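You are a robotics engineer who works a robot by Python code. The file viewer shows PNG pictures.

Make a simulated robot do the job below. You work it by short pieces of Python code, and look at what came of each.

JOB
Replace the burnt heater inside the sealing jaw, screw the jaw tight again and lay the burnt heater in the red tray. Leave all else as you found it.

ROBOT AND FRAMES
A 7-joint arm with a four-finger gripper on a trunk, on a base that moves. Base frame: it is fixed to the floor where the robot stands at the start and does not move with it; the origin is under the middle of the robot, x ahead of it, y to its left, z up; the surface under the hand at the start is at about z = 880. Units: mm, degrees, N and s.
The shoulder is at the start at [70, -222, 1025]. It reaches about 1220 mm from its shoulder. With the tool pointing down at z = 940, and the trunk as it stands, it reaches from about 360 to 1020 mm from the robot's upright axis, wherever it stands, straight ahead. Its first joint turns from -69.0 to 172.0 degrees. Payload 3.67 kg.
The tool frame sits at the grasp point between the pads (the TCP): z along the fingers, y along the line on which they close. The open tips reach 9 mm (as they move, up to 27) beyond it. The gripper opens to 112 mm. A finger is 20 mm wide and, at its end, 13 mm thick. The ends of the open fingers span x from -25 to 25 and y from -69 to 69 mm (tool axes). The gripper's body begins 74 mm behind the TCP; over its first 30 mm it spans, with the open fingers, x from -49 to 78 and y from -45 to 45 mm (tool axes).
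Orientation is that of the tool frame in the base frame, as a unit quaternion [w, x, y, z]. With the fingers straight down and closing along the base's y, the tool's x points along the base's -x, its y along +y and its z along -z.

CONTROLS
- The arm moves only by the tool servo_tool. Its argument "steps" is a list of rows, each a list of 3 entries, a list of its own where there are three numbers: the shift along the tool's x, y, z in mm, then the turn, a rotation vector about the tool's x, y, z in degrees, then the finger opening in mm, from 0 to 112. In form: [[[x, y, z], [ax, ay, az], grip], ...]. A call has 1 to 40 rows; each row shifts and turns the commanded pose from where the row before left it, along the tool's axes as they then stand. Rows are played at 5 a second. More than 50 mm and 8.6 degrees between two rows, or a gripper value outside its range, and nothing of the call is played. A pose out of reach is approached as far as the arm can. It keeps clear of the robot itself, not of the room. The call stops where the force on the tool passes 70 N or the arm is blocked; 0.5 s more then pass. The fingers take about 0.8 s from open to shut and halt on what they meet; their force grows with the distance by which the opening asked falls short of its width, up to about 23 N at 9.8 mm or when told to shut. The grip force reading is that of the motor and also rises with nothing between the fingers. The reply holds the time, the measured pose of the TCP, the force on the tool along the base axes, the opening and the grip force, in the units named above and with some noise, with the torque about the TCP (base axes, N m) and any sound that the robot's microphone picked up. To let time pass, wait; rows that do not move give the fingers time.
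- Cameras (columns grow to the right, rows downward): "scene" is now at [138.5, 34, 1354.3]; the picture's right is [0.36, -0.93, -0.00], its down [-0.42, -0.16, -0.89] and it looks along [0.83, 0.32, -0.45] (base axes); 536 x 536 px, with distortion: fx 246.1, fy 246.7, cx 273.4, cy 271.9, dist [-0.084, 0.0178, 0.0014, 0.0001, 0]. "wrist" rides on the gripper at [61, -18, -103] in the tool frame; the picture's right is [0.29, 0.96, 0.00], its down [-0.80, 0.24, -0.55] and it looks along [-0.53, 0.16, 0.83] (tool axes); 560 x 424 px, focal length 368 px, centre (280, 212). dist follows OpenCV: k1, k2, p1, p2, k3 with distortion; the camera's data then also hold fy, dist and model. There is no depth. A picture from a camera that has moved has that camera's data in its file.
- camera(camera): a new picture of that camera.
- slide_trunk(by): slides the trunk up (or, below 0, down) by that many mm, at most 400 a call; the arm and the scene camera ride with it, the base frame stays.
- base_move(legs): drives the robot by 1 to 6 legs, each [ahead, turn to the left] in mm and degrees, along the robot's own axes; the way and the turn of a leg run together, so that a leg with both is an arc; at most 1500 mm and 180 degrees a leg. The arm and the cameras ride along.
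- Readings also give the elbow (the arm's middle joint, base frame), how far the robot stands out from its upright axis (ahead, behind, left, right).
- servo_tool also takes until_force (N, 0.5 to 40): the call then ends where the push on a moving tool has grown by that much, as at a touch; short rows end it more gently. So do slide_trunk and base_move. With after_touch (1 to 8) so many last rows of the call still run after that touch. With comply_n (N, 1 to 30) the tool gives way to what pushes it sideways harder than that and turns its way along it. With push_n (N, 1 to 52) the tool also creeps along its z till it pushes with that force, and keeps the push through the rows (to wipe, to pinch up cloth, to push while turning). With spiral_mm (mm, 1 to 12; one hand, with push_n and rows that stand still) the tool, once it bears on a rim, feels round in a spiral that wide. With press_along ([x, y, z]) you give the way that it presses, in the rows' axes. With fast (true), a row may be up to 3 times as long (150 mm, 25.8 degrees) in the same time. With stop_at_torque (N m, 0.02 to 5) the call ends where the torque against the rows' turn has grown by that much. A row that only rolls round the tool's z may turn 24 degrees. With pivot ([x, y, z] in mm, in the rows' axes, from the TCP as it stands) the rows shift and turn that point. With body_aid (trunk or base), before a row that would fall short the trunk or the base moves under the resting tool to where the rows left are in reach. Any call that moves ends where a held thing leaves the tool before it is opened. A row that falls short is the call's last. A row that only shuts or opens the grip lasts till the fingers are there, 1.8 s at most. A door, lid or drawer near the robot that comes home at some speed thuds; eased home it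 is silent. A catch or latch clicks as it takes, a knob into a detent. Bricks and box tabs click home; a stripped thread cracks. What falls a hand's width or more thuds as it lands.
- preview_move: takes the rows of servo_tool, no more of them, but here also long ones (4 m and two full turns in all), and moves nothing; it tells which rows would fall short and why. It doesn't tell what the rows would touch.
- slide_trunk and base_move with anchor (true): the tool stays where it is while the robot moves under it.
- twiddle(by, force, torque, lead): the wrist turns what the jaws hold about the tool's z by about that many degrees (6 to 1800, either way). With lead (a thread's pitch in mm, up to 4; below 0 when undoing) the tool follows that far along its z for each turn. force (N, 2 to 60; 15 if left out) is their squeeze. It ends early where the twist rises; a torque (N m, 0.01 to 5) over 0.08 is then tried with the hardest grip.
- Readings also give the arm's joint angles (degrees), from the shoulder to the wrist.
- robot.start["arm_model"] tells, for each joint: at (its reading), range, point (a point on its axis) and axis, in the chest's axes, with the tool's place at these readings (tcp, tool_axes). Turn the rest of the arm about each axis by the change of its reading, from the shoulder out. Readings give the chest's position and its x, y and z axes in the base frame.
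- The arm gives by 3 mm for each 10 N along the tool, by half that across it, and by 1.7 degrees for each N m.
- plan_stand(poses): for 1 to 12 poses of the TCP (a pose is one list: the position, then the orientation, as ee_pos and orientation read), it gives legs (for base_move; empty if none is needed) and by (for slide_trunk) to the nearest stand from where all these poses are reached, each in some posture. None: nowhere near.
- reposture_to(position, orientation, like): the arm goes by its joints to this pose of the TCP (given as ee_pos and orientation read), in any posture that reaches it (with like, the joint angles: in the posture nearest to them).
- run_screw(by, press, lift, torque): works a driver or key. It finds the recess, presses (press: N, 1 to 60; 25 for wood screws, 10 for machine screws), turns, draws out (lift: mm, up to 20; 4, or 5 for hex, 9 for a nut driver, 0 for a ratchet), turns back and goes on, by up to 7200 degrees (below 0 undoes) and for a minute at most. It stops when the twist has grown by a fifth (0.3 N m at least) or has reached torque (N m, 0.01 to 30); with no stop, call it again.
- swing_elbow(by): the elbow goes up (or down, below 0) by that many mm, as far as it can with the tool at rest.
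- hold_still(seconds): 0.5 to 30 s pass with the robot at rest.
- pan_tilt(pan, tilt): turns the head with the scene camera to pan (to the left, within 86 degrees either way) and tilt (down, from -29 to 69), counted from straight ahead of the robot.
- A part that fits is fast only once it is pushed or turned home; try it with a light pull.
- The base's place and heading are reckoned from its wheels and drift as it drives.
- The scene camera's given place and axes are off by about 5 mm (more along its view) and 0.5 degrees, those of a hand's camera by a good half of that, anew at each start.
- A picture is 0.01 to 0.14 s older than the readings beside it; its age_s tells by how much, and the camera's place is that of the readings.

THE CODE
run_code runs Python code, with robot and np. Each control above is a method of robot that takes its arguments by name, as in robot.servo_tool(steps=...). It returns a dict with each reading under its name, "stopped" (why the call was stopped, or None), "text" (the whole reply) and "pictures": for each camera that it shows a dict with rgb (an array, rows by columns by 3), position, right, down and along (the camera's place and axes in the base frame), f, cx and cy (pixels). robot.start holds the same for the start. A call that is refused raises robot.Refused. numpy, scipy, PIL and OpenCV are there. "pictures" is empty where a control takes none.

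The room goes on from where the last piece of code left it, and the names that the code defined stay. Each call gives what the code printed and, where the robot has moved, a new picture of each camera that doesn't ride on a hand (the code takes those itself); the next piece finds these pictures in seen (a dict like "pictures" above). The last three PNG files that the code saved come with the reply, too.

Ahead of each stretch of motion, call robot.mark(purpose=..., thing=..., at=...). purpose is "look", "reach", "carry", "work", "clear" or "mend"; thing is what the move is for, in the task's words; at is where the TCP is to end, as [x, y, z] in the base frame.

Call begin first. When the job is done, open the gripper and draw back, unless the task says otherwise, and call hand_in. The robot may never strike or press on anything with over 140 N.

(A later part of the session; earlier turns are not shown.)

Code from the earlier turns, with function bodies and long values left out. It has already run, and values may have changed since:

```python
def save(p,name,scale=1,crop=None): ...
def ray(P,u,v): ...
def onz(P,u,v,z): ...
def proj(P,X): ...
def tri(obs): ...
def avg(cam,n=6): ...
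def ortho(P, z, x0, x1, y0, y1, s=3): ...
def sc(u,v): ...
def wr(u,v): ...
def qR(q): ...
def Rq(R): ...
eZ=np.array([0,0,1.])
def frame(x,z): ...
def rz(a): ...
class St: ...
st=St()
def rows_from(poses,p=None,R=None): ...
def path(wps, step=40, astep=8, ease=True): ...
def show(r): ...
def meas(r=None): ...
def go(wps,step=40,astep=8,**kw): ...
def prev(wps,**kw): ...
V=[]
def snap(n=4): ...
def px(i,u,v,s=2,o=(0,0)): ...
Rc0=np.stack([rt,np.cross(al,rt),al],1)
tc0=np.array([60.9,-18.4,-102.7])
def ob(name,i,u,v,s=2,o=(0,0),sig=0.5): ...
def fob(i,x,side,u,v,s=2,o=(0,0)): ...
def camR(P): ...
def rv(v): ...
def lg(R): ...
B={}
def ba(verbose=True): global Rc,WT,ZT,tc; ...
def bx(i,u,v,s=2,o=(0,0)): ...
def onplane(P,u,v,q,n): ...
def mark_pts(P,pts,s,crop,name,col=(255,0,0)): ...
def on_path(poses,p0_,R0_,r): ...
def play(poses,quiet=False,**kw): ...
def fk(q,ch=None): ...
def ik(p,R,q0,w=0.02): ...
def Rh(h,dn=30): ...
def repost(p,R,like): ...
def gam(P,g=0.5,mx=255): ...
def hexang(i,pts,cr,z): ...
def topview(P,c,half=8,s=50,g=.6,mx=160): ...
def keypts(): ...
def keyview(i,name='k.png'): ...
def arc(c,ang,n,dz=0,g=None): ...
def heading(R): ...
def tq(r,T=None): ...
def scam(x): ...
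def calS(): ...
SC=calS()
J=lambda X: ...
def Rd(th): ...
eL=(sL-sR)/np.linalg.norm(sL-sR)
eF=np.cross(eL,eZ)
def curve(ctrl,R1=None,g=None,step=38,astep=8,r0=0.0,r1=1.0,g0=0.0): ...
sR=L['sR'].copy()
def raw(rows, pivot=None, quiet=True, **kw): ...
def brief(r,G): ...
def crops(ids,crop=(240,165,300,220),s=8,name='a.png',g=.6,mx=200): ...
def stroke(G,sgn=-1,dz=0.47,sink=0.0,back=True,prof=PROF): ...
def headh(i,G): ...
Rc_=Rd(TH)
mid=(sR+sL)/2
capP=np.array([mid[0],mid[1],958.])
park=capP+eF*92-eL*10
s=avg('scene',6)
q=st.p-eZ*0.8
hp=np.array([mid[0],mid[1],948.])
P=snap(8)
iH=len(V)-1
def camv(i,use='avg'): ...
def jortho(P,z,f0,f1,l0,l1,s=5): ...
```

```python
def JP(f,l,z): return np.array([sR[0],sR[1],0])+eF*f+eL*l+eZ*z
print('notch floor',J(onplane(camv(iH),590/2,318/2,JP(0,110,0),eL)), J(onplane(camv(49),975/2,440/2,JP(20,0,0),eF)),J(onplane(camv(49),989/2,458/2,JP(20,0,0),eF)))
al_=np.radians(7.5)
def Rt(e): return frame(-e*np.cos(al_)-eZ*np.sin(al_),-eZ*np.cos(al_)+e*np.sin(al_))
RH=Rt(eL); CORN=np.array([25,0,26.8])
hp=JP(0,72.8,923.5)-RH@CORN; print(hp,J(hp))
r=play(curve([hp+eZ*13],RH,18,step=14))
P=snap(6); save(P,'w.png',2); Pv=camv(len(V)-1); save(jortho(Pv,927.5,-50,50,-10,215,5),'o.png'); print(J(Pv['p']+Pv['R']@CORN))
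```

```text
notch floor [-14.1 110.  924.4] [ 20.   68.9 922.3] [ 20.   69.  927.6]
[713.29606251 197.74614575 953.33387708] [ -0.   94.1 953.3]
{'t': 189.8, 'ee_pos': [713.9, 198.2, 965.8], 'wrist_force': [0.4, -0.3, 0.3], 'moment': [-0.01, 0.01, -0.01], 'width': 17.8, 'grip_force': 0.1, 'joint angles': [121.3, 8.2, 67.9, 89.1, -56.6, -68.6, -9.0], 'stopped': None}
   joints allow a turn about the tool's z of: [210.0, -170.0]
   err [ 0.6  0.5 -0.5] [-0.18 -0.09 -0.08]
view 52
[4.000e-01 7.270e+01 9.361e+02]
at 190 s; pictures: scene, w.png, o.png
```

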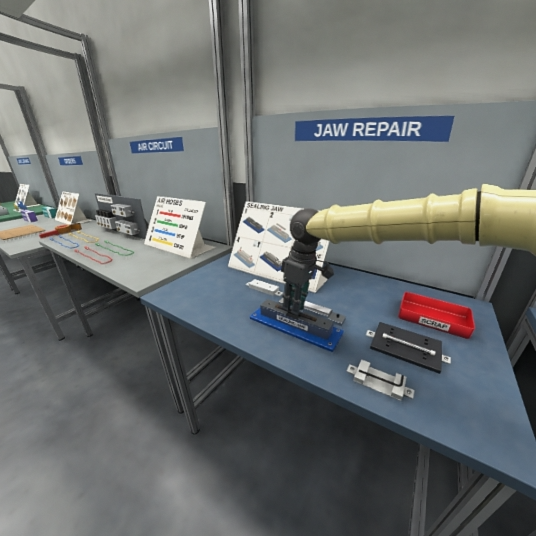

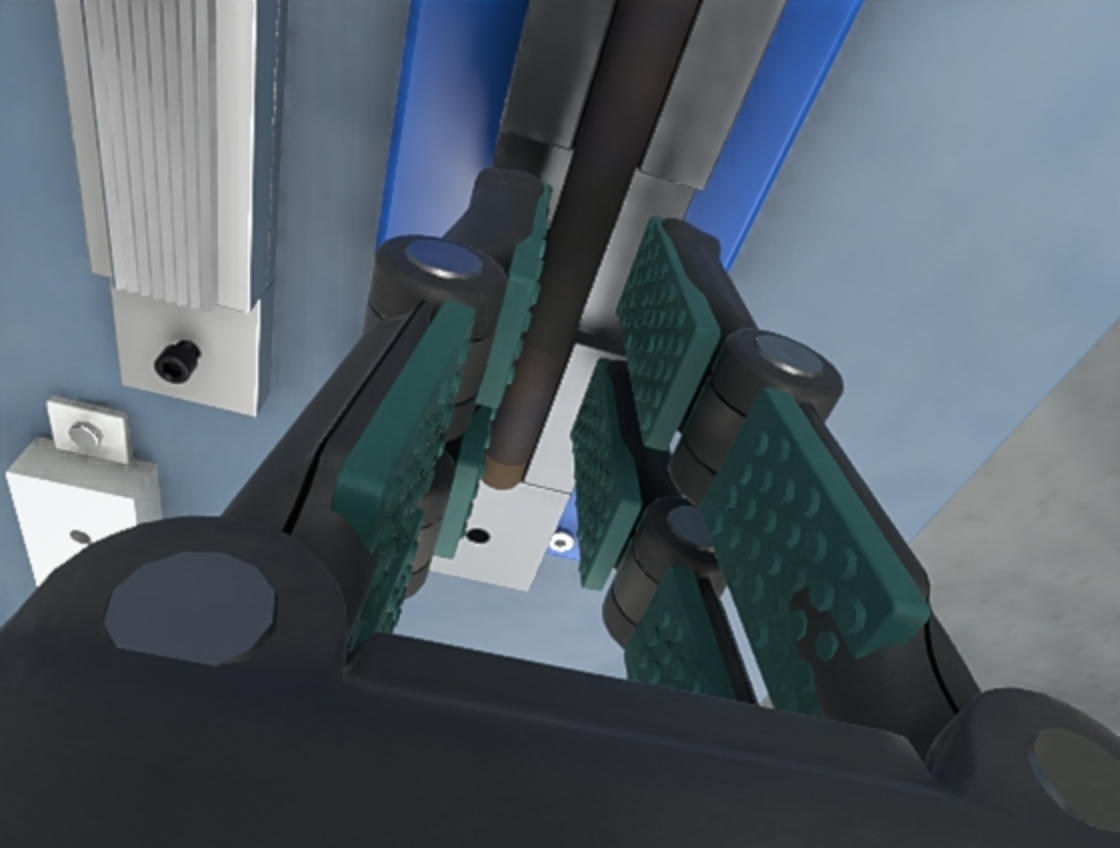

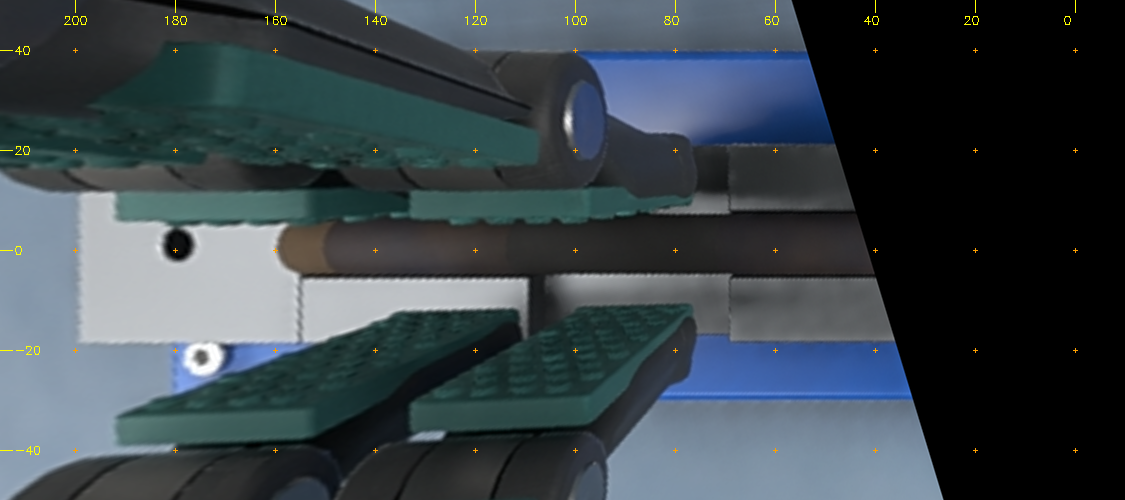

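```python
q=hp+eF*0.6-eL*1.0
r=go([(q+eZ*7,RH,18,3),(q-eZ*3,RH,18,2)],until_force=3)
q=st.p.copy(); print(J(q+RH@CORN))
r=play([(q,RH,0)]*3); HPICK=(st.p.copy(),meas())
P=snap(8); iHB=len(V)-1; save(P,'w.png',2)
tray=[onz(SC,*sc(u,v)[1:],z) for u,v,z in[(738,548,879),(1018,630,879),(762,446,908),(1028,510,908),(748,511,908),(1038,593,908)]]; print(np.round(tray))
```

```text
{'t': 192.0, 'ee_pos': [713.6, 195.9, 952.4], 'wrist_force': [0.6, 0.2, 1.0], 'moment': [0.04, 0.04, 0.0], 'width': 17.5, 'grip_force': 0.1, 'joint angles': [120.4, 8.4, 67.7, 89.5, -57.6, -67.9, -8.6], 'stopped': "stopped in row 8: the force on the tool changed by as much as was asked; the commanded pose now lies on the row's line, as far along as the tool got"}
   joints allow a turn about the tool's z of: [210.0, -170.0] | stopped in row 8: the force on the tool changed by as much as was asked; the commanded pose now lies on the row's line, as far along as the tool got
   err [-0.1 -0.8  2.1] [ 0.07 -0.04  0.09]
[6.000e-01 7.180e+01 9.226e+02]
{'t': 193.0, 'ee_pos': [713.2, 196.0, 952.3], 'wrist_force': [-0.7, -0.1, 0.1], 'moment': [-0.01, 0.0, 0.03], 'width': 12.1, 'grip_force': 23.2, 'joint angles': [120.5, 8.4, 67.7, 89.6, -57.6, -67.9, -8.6], 'stopped': None}
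   mean force: [0.03, -0.09, 0.52] | joints allow a turn about the tool's z of: [210.0, -170.0]
   err [-0.5 -0.7 -0.1] [-0.    0.05  0.09]
view 53
[[ 870. -106.  879.]
 [ 836. -298.  879.]
 [ 994. -127.  908.]
 [ 963. -329.  908.]
 [ 881. -108.  908.]
 [ 844. -303.  908.]]
at 193 s; pictures: scene, w.png
```

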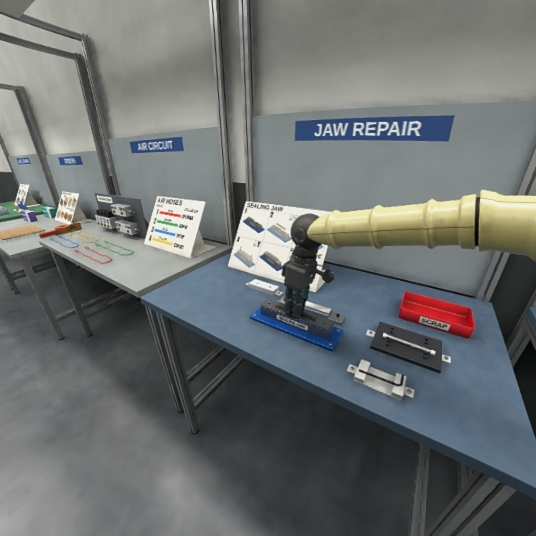

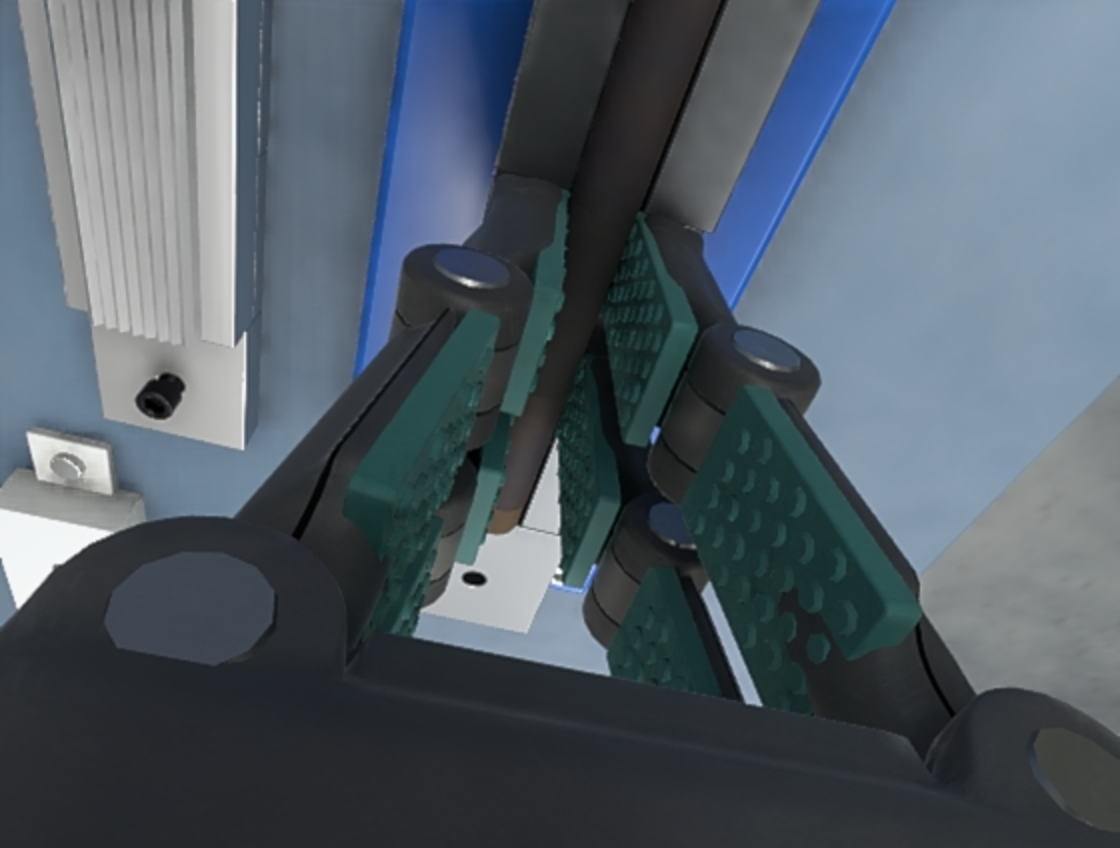

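```python
print('wall',onz(SC,*sc(880,428)[1:],879),onz(SC,*sc(600,362)[1:],879))
tray=np.array([onz(SC,*sc(u,v)[1:],913) for u,v in[(762,446),(1028,510),(748,511),(1038,593)]]); tcn=tray.mean(0); print(tcn)
tp=np.array([tcn[0],tcn[1],0])+eL*3+eZ*(952.3-921.3+882)
robot.mark(purpose='carry',thing='burnt heater to the red tray',at=list(tp))
r=play([(st.p+eZ*k,RH,0) for k in(2,6,13,22)])
P=snap(3); save(P,'w0.png',1.5)
if not r['stopped'] and r['width']>10:
    r=play(curve([st.p+eZ*60,tp+eZ*130,tp+eZ*60],RH,0,step=38))
    P=snap(4); save(P,'w.png',2)
```

```text
wall [1129.61524988 -253.33729924  879.        ] [1179.87162877   17.73269797  879.        ]
[ 911.8225134  -213.96316914  913.        ]
{'t': 194.3, 'ee_pos': [713.1, 197.9, 975.2], 'wrist_force': [-0.8, -0.6, -0.8], 'moment': [0.0, 0.02, -0.01], 'width': 12.1, 'grip_force': 22.8, 'joint angles': [121.7, 8.3, 68.2, 88.7, -56.1, -69.3, -9.3], 'stopped': None}
   joints allow a turn about the tool's z of: [210.0, -170.0]
   err [-0.6  1.2  0.8] [ 0.07 -0.04  0.09]
view 54
{'t': 197.7, 'ee_pos': [913.0, -212.3, 973.3], 'wrist_force': [0.8, 0.8, -0.4], 'moment': [0.02, -0.03, 0.01], 'width': 12.1, 'grip_force': 22.5, 'joint angles': [116.4, 32.4, 62.6, 71.8, -59.9, -80.6, -46.7], 'stopped': None}
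   joints allow a turn about the tool's z of: [270.0, -130.0]
   err [ 0.6 -1.3  0.3] [ 0.07 -0.04  0.09]
view 55
at 198 s; pictures: scene, w0.png, w.png
```

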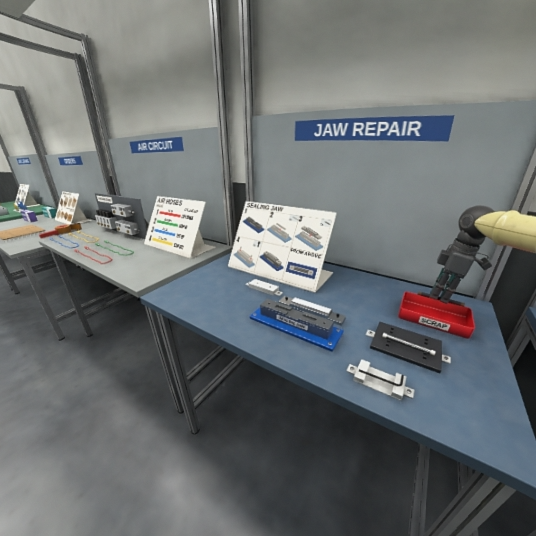

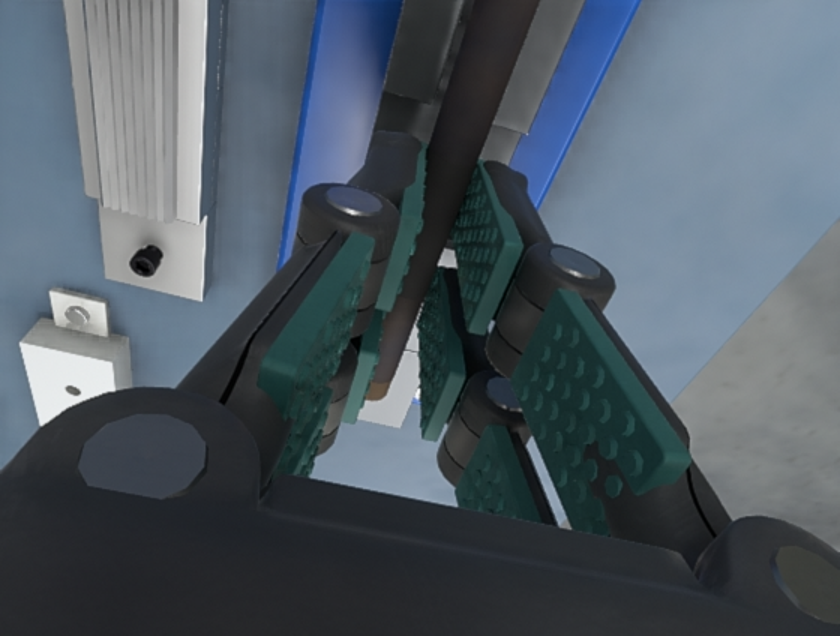

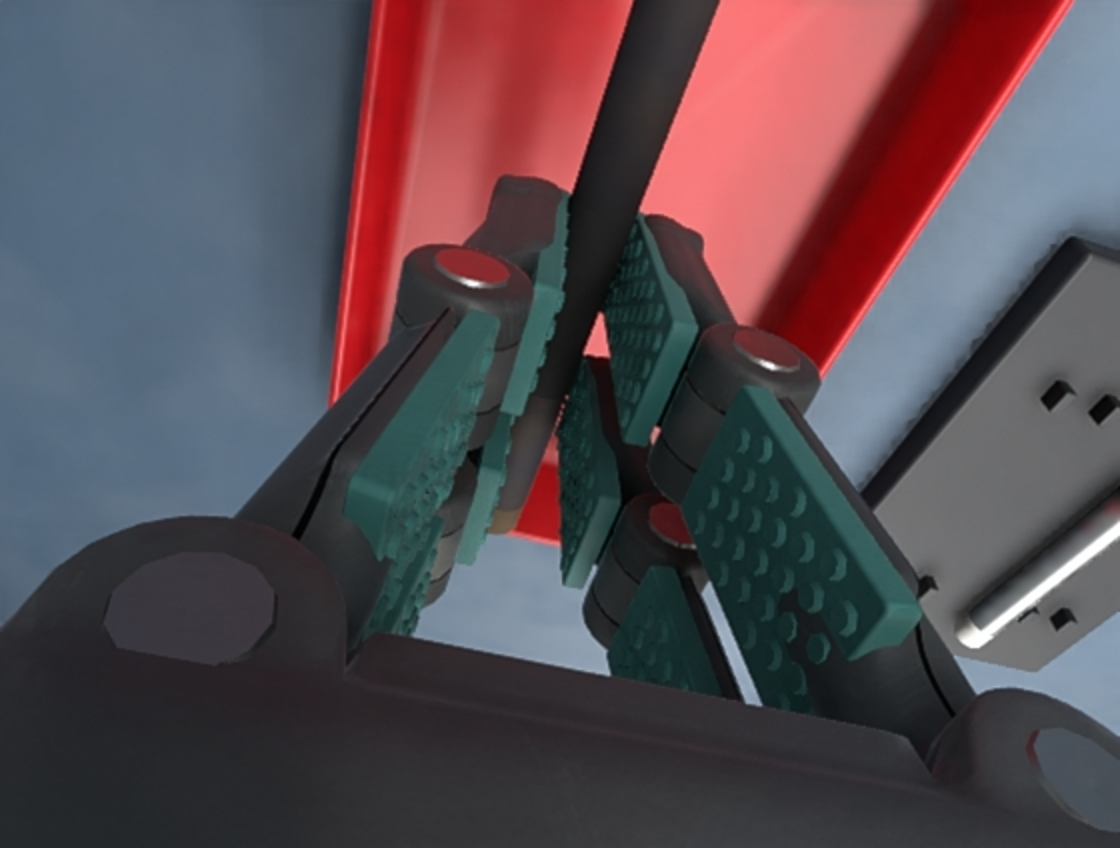

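```python
Pv=camv(55); e=[onz(Pv,u/2,v/2,913)-st.p for u,v in[(530,537),(360,150),(950,180)]]; print([(round(x@eF),round(x@eL)) for x in e])
if 75<e[0]@eL<115:
    r=play(curve([tp+eZ*8],RH,0,step=18))
    r=go([(tp-eZ*6,RH,0,2.5)],until_force=3)
    if r['stopped']:
        robot.mark(purpose='clear',thing='burnt heater',at=list(st.p+eZ*30))
        q=st.p.copy()
        r=play([(q,RH,22),(q+eZ*2,RH,22),(q+eZ*10,RH,22),(q+eZ*25,RH,30)])
        P=snap(4); save(P,'w.png',2)
print('new heater',onz(B[4],47/2,140/2,897),onz(B[4],44/2,5/2,897),onz(SC,*sc(680,620)[1:],897),onz(SC,*sc(873,688)[1:],897),onz(B[0],347/2,287/2,897),onz(B[1],108/2,2,897))
```

```text
[(-17, 107), (50, -4), (-73, -36)]
{'t': 199.0, 'ee_pos': [912.2, -212.5, 921.8], 'wrist_force': [-0.8, 0.8, -1.0], 'moment': [0.02, 0.01, 0.01], 'width': 12.1, 'grip_force': 23.2, 'joint angles': [113.9, 33.1, 61.6, 73.6, -61.3, -77.0, -46.2], 'stopped': None}
   joints allow a turn about the tool's z of: [270.0, -130.0]
   err [-0.2 -1.5  0.8] [ 0.07 -0.04  0.09]
{'t': 200.5, 'ee_pos': [911.6, -211.9, 916.2], 'wrist_force': [0.0, -0.1, -0.6], 'moment': [0.0, -0.01, -0.01], 'width': 12.1, 'grip_force': 23.0, 'joint angles': [113.7, 33.1, 61.3, 73.8, -61.3, -76.5, -46.2], 'stopped': "stopped in row 5: the force on the tool changed by as much as was asked; the commanded pose now lies on the row's line, as far along as the tool got"}
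   joints allow a turn about the tool's z of: [270.0, -130.0] | stopped in row 5: the force on the tool changed by as much as was asked; the commanded pose now lies on the row's line, as far along as the tool got
   err [-0.8 -0.9  9.2] [-0.    0.05  0.09]
{'t': 202.5, 'ee_pos': [911.1, -211.9, 939.9], 'wrist_force': [0.4, -0.1, 0.4], 'moment': [-0.02, 0.0, -0.01], 'width': 30.3, 'grip_force': 0.0, 'joint angles': [115.2, 32.7, 61.2, 73.1, -60.2, -78.0, -46.5], 'stopped': None}
   joints allow a turn about the tool's z of: [270.0, -130.0]
   err [-1.3 -0.9 -1.3] [0.16 0.03 0.09]
view 56
new heater [741.08466831 -54.23055798 897.        ] [732.41004322 -86.73976049 897.        ] [739.93214731 -57.51775713 897.        ] [ 713.29169299 -176.1711214   897.        ] [739.09993983 -56.27864403 897.        ] [ 723.28400456 -122.40459229  897.        ]
at 202 s; pictures: scene, w.png
```

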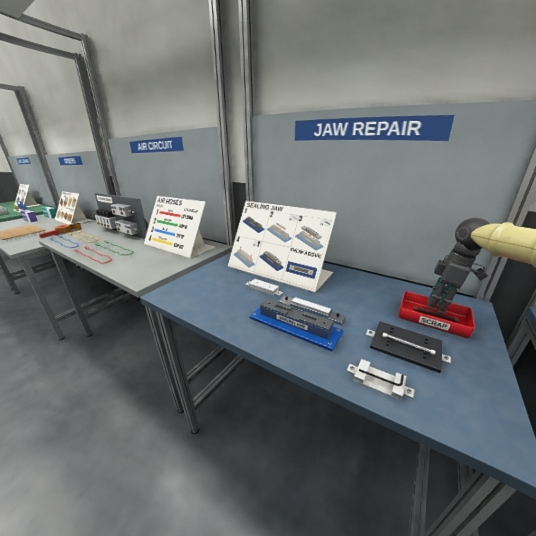

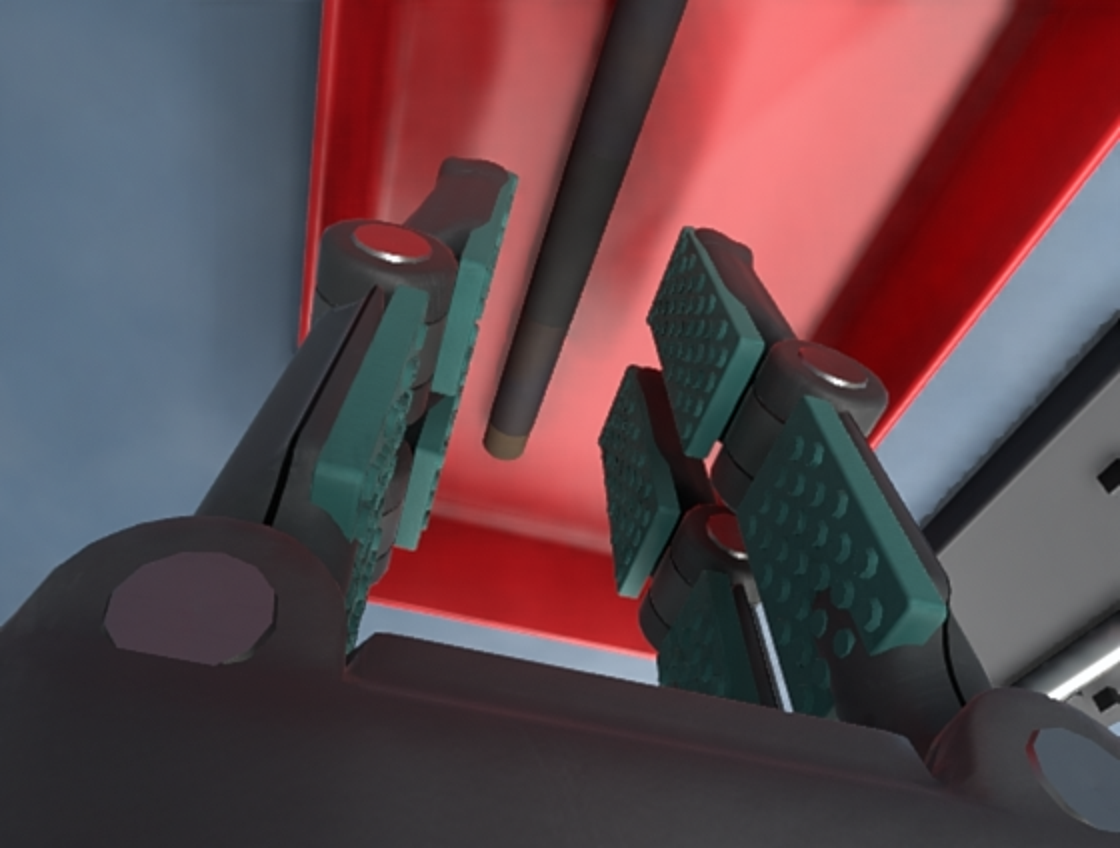

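```python
an=np.radians(13.5); nL=np.array([np.sin(an),np.cos(an),0]); RN=Rt(nL)
nc=np.array([725.5,-116,897.]); npk=nc+nL*3+eZ*26
robot.mark(purpose='reach',thing='new heater',at=list(npk))
r=play(curve([st.p+eZ*75,npk+eZ*95,npk+eZ*45],RN,40,step=34))
P=snap(8); iN=len(V)-1; save(P,'w.png',2); save(ortho(camv(iN),897,680,780,-200,-10,6),'o.png')
```

```text
{'t': 204.7, 'ee_pos': [726.0, -113.1, 966.7], 'wrist_force': [-0.1, -0.2, -0.2], 'moment': [0.01, 0.01, 0.0], 'width': 40.8, 'grip_force': 0.1, 'joint angles': [125.9, 38.2, 61.0, 104.1, -61.5, -72.2, -20.8], 'stopped': None}
   joints allow a turn about the tool's z of: [260.0, -150.0]
   err [-0.2 -0.  -1.3] [ 0.02  0.07 -0.09]
view 57
at 205 s; pictures: scene, w.png, o.png
```

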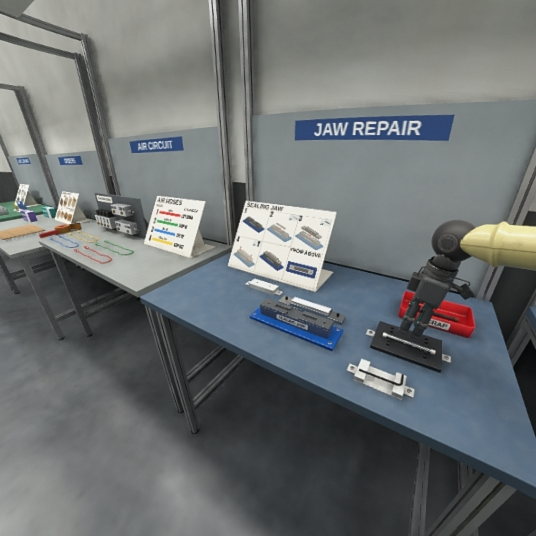

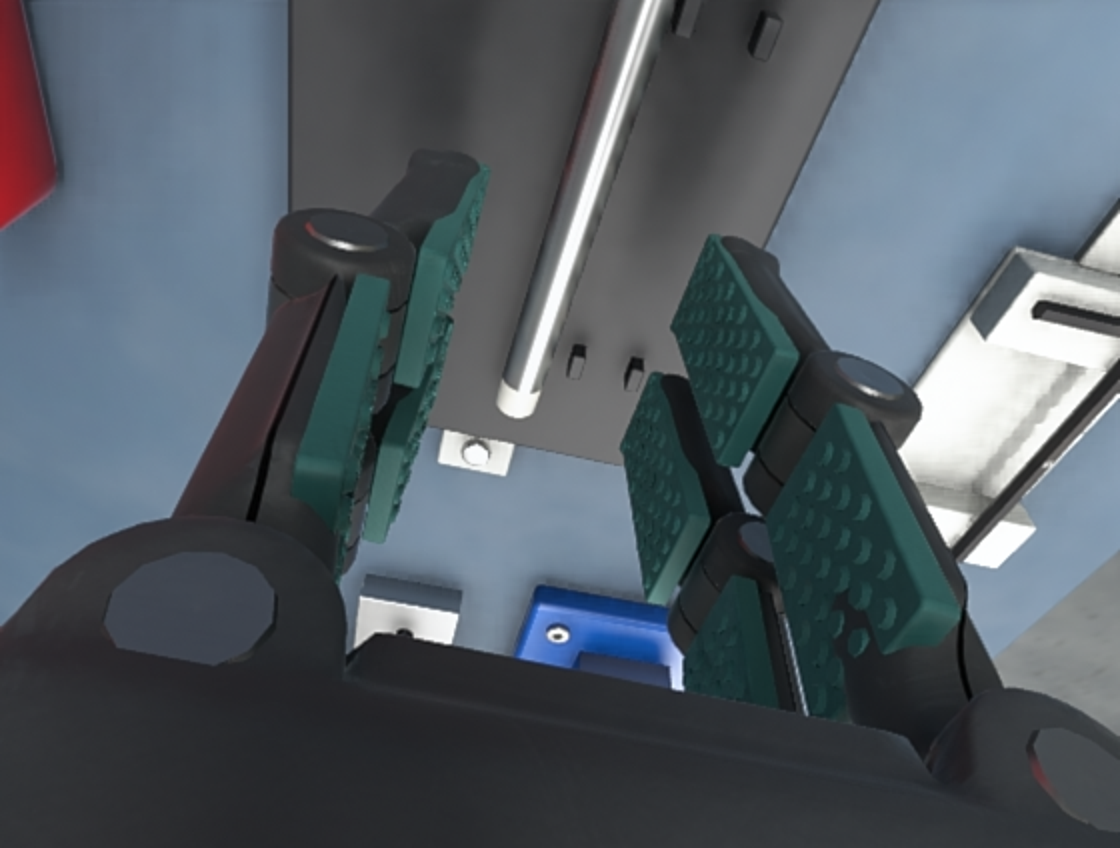

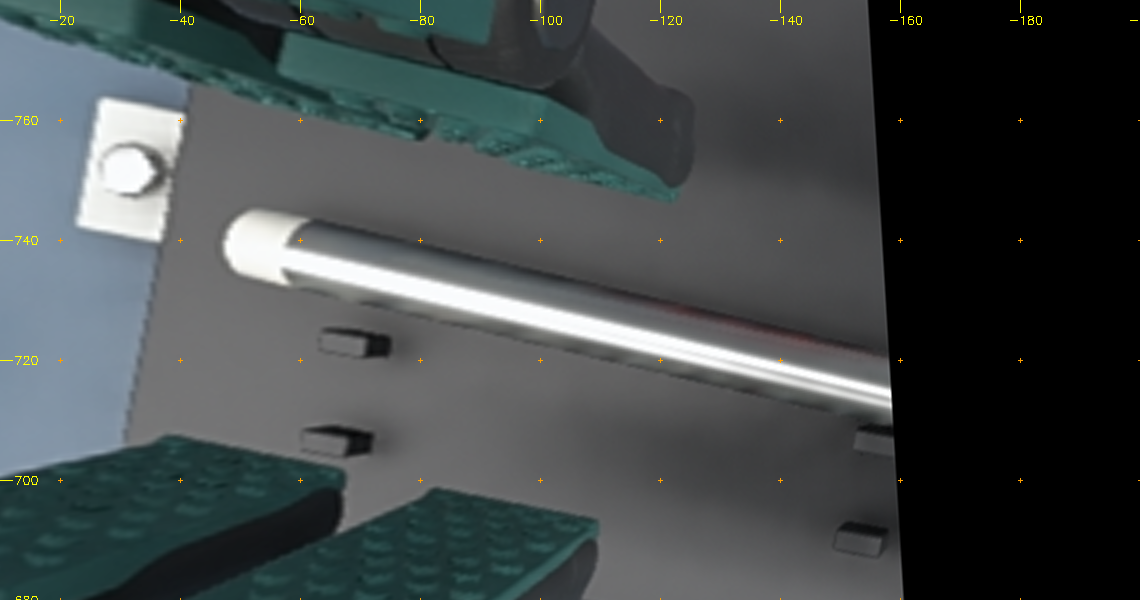

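```python
an=np.radians(13.4); nL=np.array([np.sin(an),np.cos(an),0]); RN=Rt(nL)
npk=np.array([739.9,-52.3,0])-nL*61.5+eZ*922.8
r=play(curve([npk+eZ*9],RN,18,step=14))
r=go([(npk,RN,18,3)],until_force=3)
P=snap(8); i=len(V)-1; save(P,'w.png',2); save(ortho(camv(i),897,680,780,-200,-10,6),'o.png')
```

```text
{'t': 205.9, 'ee_pos': [724.7, -112.1, 930.8], 'wrist_force': [0.3, -0.3, -0.7], 'moment': [-0.02, -0.01, 0.02], 'width': 18.3, 'grip_force': 0.1, 'joint angles': [123.7, 38.3, 59.9, 105.4, -63.8, -69.5, -19.8], 'stopped': None}
   joints allow a turn about the tool's z of: [260.0, -150.0]
   err [-0.9  0.  -1. ] [ 0.02  0.07 -0.19]
{'t': 206.9, 'ee_pos': [725.5, -112.4, 922.2], 'wrist_force': [-0.4, -0.7, -0.1], 'moment': [-0.02, 0.02, 0.0], 'width': 18.3, 'grip_force': 0.0, 'joint angles': [123.4, 38.2, 59.4, 105.7, -64.3, -68.7, -19.6], 'stopped': None}
   joints allow a turn about the tool's z of: [260.0, -150.0]
   err [-0.1 -0.3 -0.6] [ 0.02  0.07 -0.19]
view 58
at 207 s; pictures: scene, w.png, o.png
```

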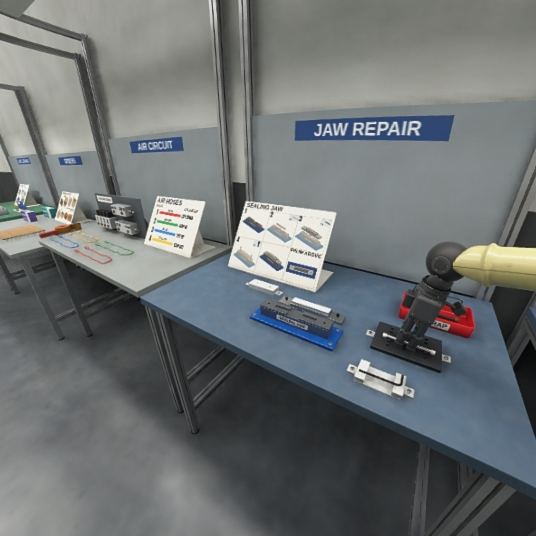

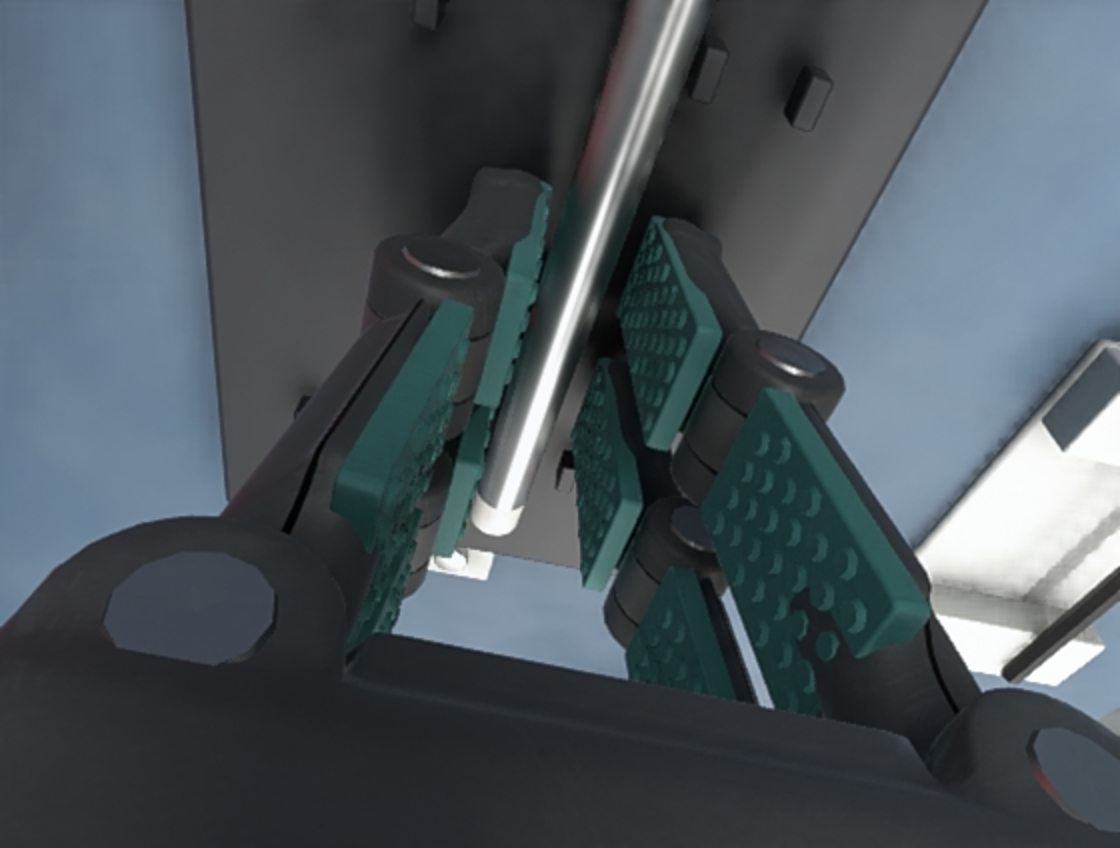

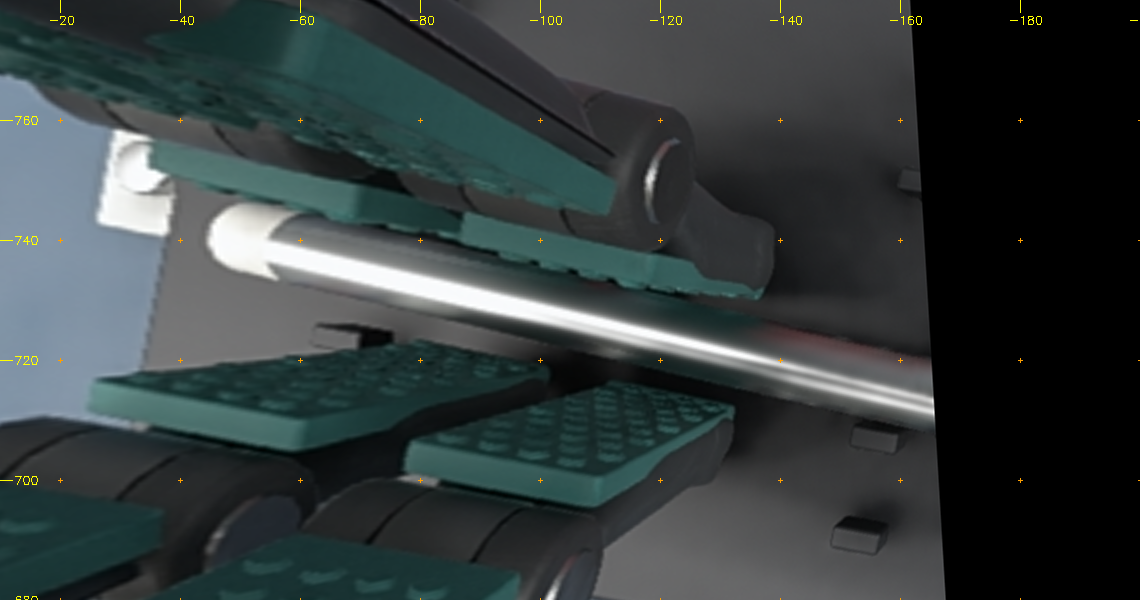

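```python
q=st.p+eZ*0.9+nL*1.0
r=play([(q,RN,18),(q,RN,0),(q,RN,0),(q,RN,0)])
P=snap(6); iNG=len(V)-1
hq=HPICK[0].copy()
robot.mark(purpose='carry',thing='new heater into the jaw',at=list(hq))
if 10<r['width']<13.5:
    ps=[(st.p+eZ*k,RN,0) for k in(3,9)]; sv=st.p.copy(); st.p=ps[-1][0]
    ps+=curve([st.p+eZ*110,hq+eZ*110,hq+eZ*16],RH,0,step=36); st.p=sv
    r=play(ps)
    P=snap(8); iP=len(V)-1; save(P,'w.png',2)
    crops([iHB,iNG,iP],crop=(220,225,290,320),s=6,g=.8,mx=255)
    save(jortho(camv(iP),927.5,-50,50,-10,215,5),'o.png')
```

```text
{'t': 208.6, 'ee_pos': [725.3, -112.5, 923.3], 'wrist_force': [0.5, -0.4, 0.9], 'moment': [0.03, 0.03, 0.02], 'width': 12.2, 'grip_force': 22.7, 'joint angles': [123.4, 38.1, 59.4, 105.5, -64.1, -68.7, -19.7], 'stopped': None}
   mean force: [0.39, 0.03, 0.07] | joints allow a turn about the tool's z of: [260.0, -150.0]
   err [-0.6 -1.3 -0.4] [ 0.02  0.07 -0.19]
view 59
{'t': 212.1, 'ee_pos': [713.2, 196.8, 967.3], 'wrist_force': [-0.4, 0.1, -0.4], 'moment': [0.01, -0.01, 0.01], 'width': 12.2, 'grip_force': 23.7, 'joint angles': [121.6, 8.3, 67.6, 88.9, -55.9, -68.6, -9.7], 'stopped': None}
   joints allow a turn about the tool's z of: [210.0, -170.0]
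   err [-0.5  0.1 -1.1] [0.01 0.2  0.26]
view 60
at 212 s; pictures: scene, w.png, a.png, o.png
```

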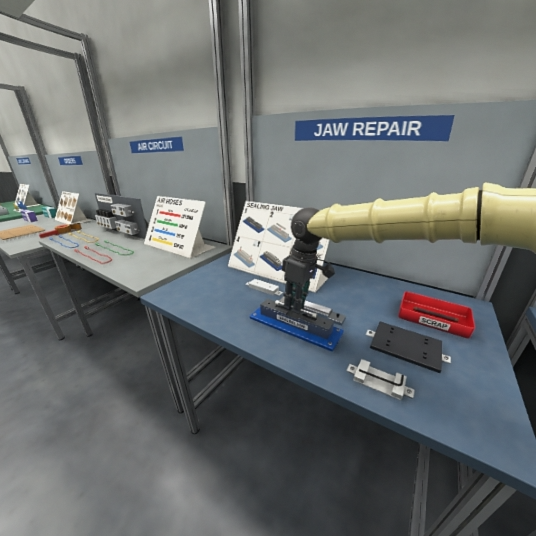

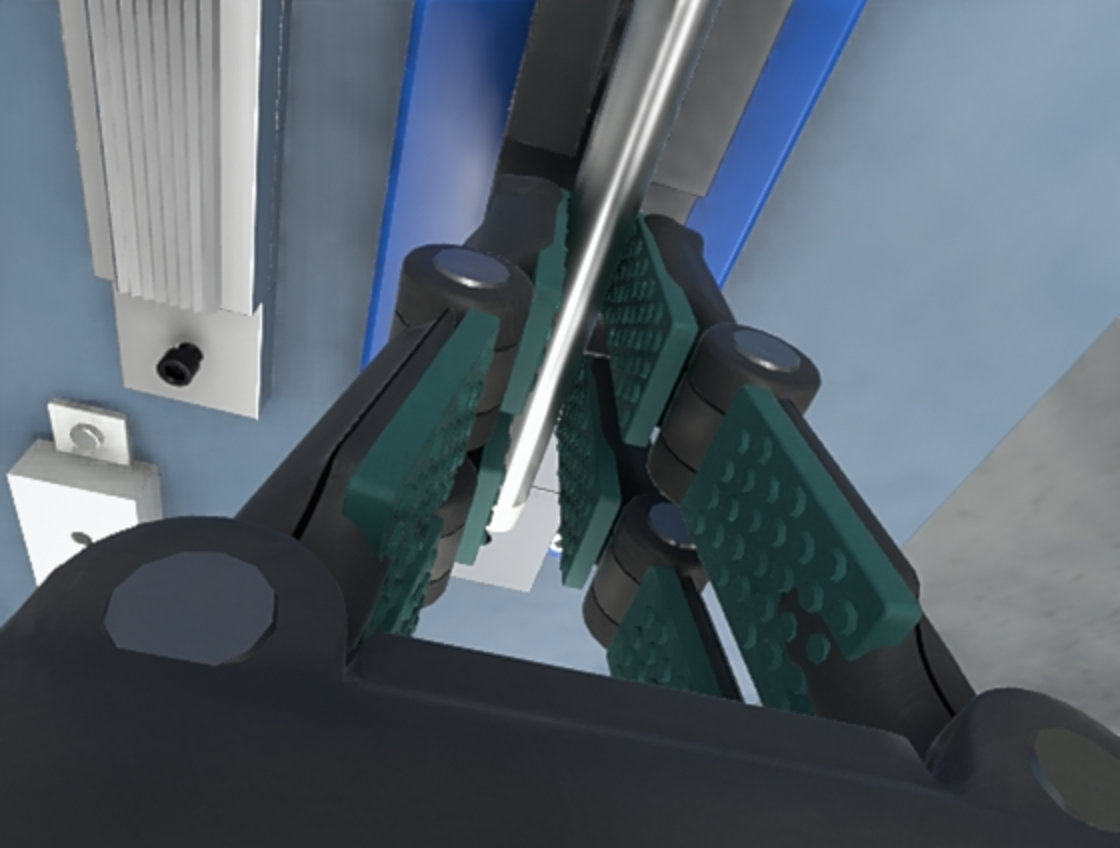

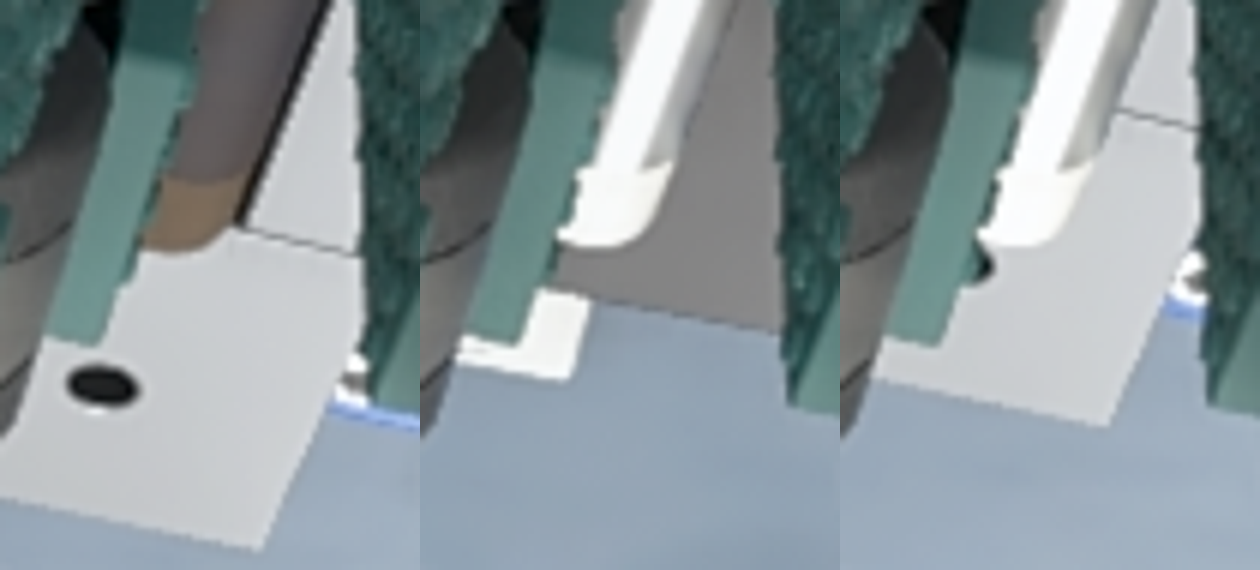

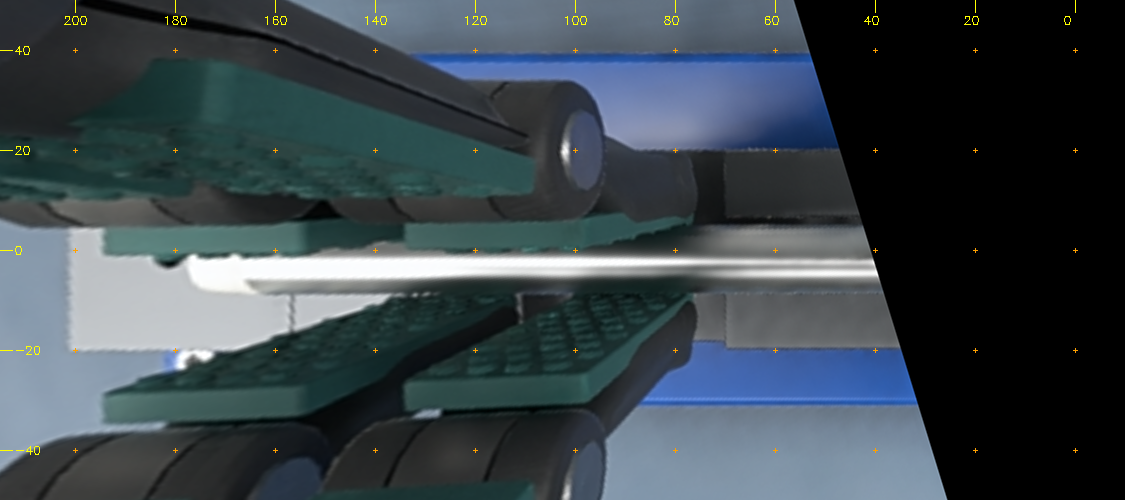

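```python
def relpos(i,feats):
    Pv=camv(i); e=[JP(*j)-onz(Pv,(u+.5)/2-.5,(v+.5)/2-.5,j[2]) for j,u,v in feats]
    print(i,'TCP in jaw frame',[J(Pv['p']+x) for x in e],'cmd',J(V[i]['cp']))
relpos(53,[((-20,70,927.7),714,232),((-20,200,927.7),528,632)])
relpos(60,[((-20,70,927.7),706,197),((-20,200,927.7),529,592)])
r=go([(hq+eZ*9-eL*.4,RH,0,3),(hq-eZ*2.5-eL*.4,RH,0,1.6)],until_force=3)
P=snap(8); i=len(V)-1; save(P,'w.png',2); crops([iHB,i],crop=(220,225,290,320),s=8,g=.8,mx=255)
```

```text
53 TCP in jaw frame [array([ -0. ,  93.3, 952.8]), array([8.000e-01, 9.360e+01, 9.528e+02])] cmd [6.000e-01 9.310e+01 9.524e+02]
60 TCP in jaw frame [array([3.000e-01, 9.340e+01, 9.676e+02]), array([6.000e-01, 9.220e+01, 9.676e+02])] cmd [6.000e-01 9.310e+01 9.684e+02]
{'t': 214.7, 'ee_pos': [712.5, 197.0, 952.5], 'wrist_force': [-1.2, 0.5, 0.7], 'moment': [0.09, 0.03, -0.04], 'width': 12.2, 'grip_force': 22.9, 'joint angles': [121.1, 8.2, 66.8, 89.4, -56.2, -67.2, -9.5], 'stopped': "stopped in row 11: the force on the tool changed by as much as was asked; the commanded pose now lies on the row's line, as far along as the tool got"}
   joints allow a turn about the tool's z of: [200.0, -170.0] | stopped in row 11: the force on the tool changed by as much as was asked; the commanded pose now lies on the row's line, as far along as the tool got
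   err [-1.1  0.7  2.6] [0.1  0.28 0.11]
view 61
at 215 s; pictures: scene, w.png, a.png
```

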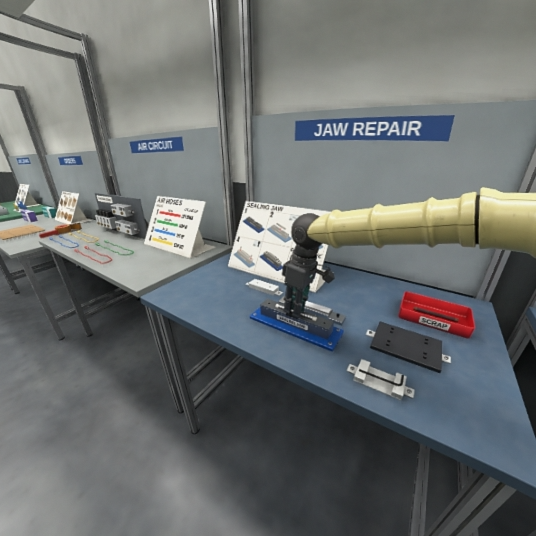

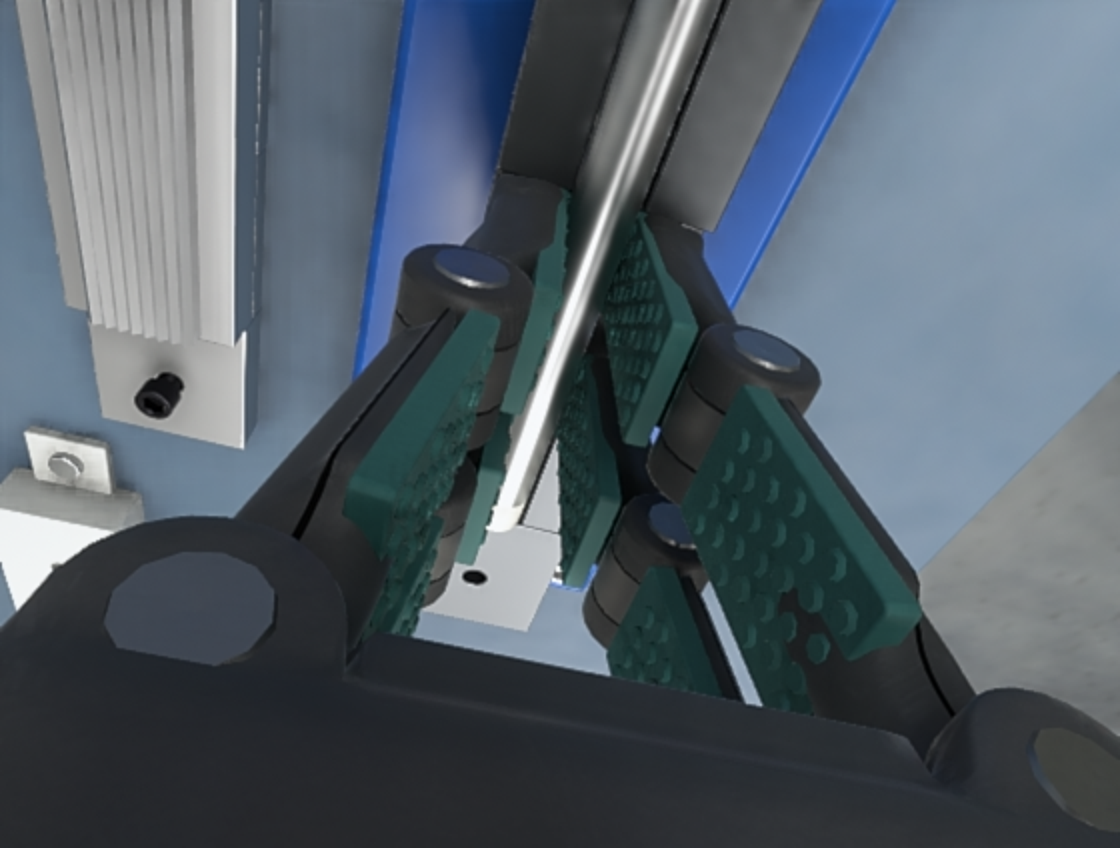

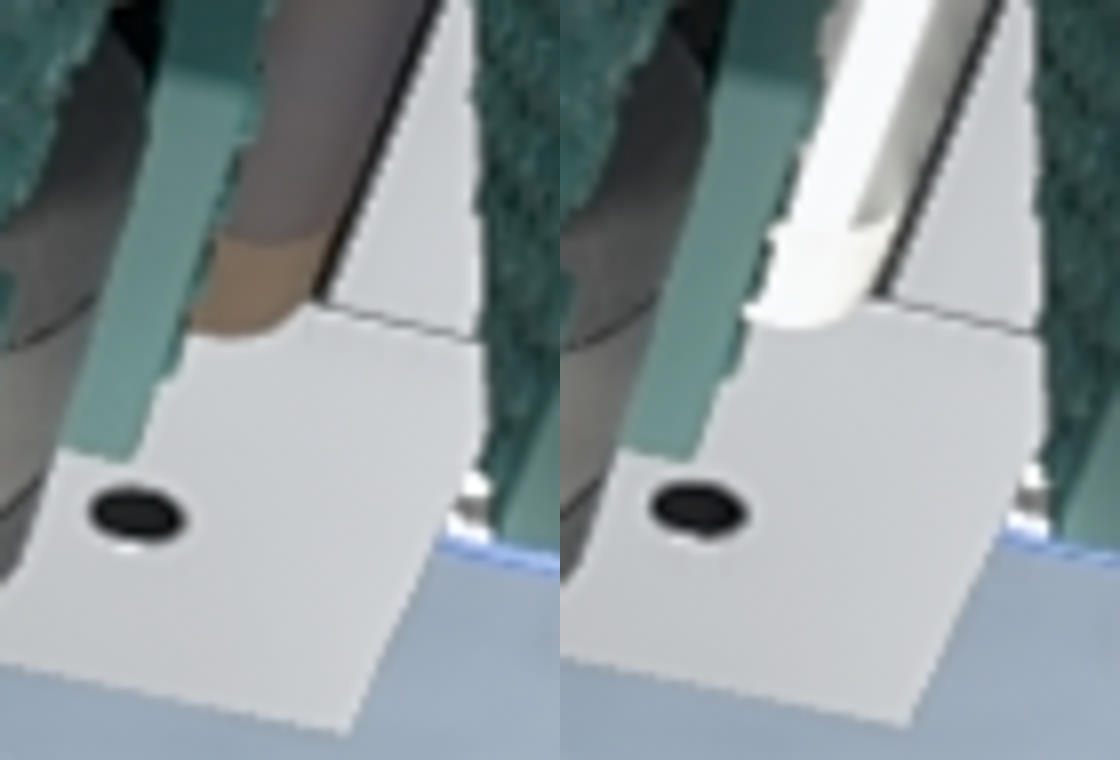

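```python
robot.mark(purpose='clear',thing='new heater',at=list(st.p+eZ*40))
q=st.p.copy()
r=play([(q+eZ*.3,RH,18),(q+eZ*2,RH,18),(q+eZ*9,RH,18),(q+eZ*22,RH,18),(q+eZ*36+eF*3,RH,36),(q+eZ*44+eF*10,RH,52)])
P=snap(6); save(P,'w.png',2); s=avg('scene',8); save(s,'s.png',8,(235,265,355,360))
```

```text
{'t': 216.5, 'ee_pos': [723.3, 195.7, 997.5], 'wrist_force': [-0.2, 0.1, -0.4], 'moment': [0.0, -0.01, -0.01], 'width': 52.2, 'grip_force': 0.1, 'joint angles': [122.8, 8.2, 68.3, 86.4, -54.1, -71.0, -11.6], 'stopped': None}
   joints allow a turn about the tool's z of: [210.0, -170.0]
   err [-0.1  1.3  1. ] [-0.06  0.31 -0.05]
view 62
at 217 s; pictures: scene, w.png, s.png
```

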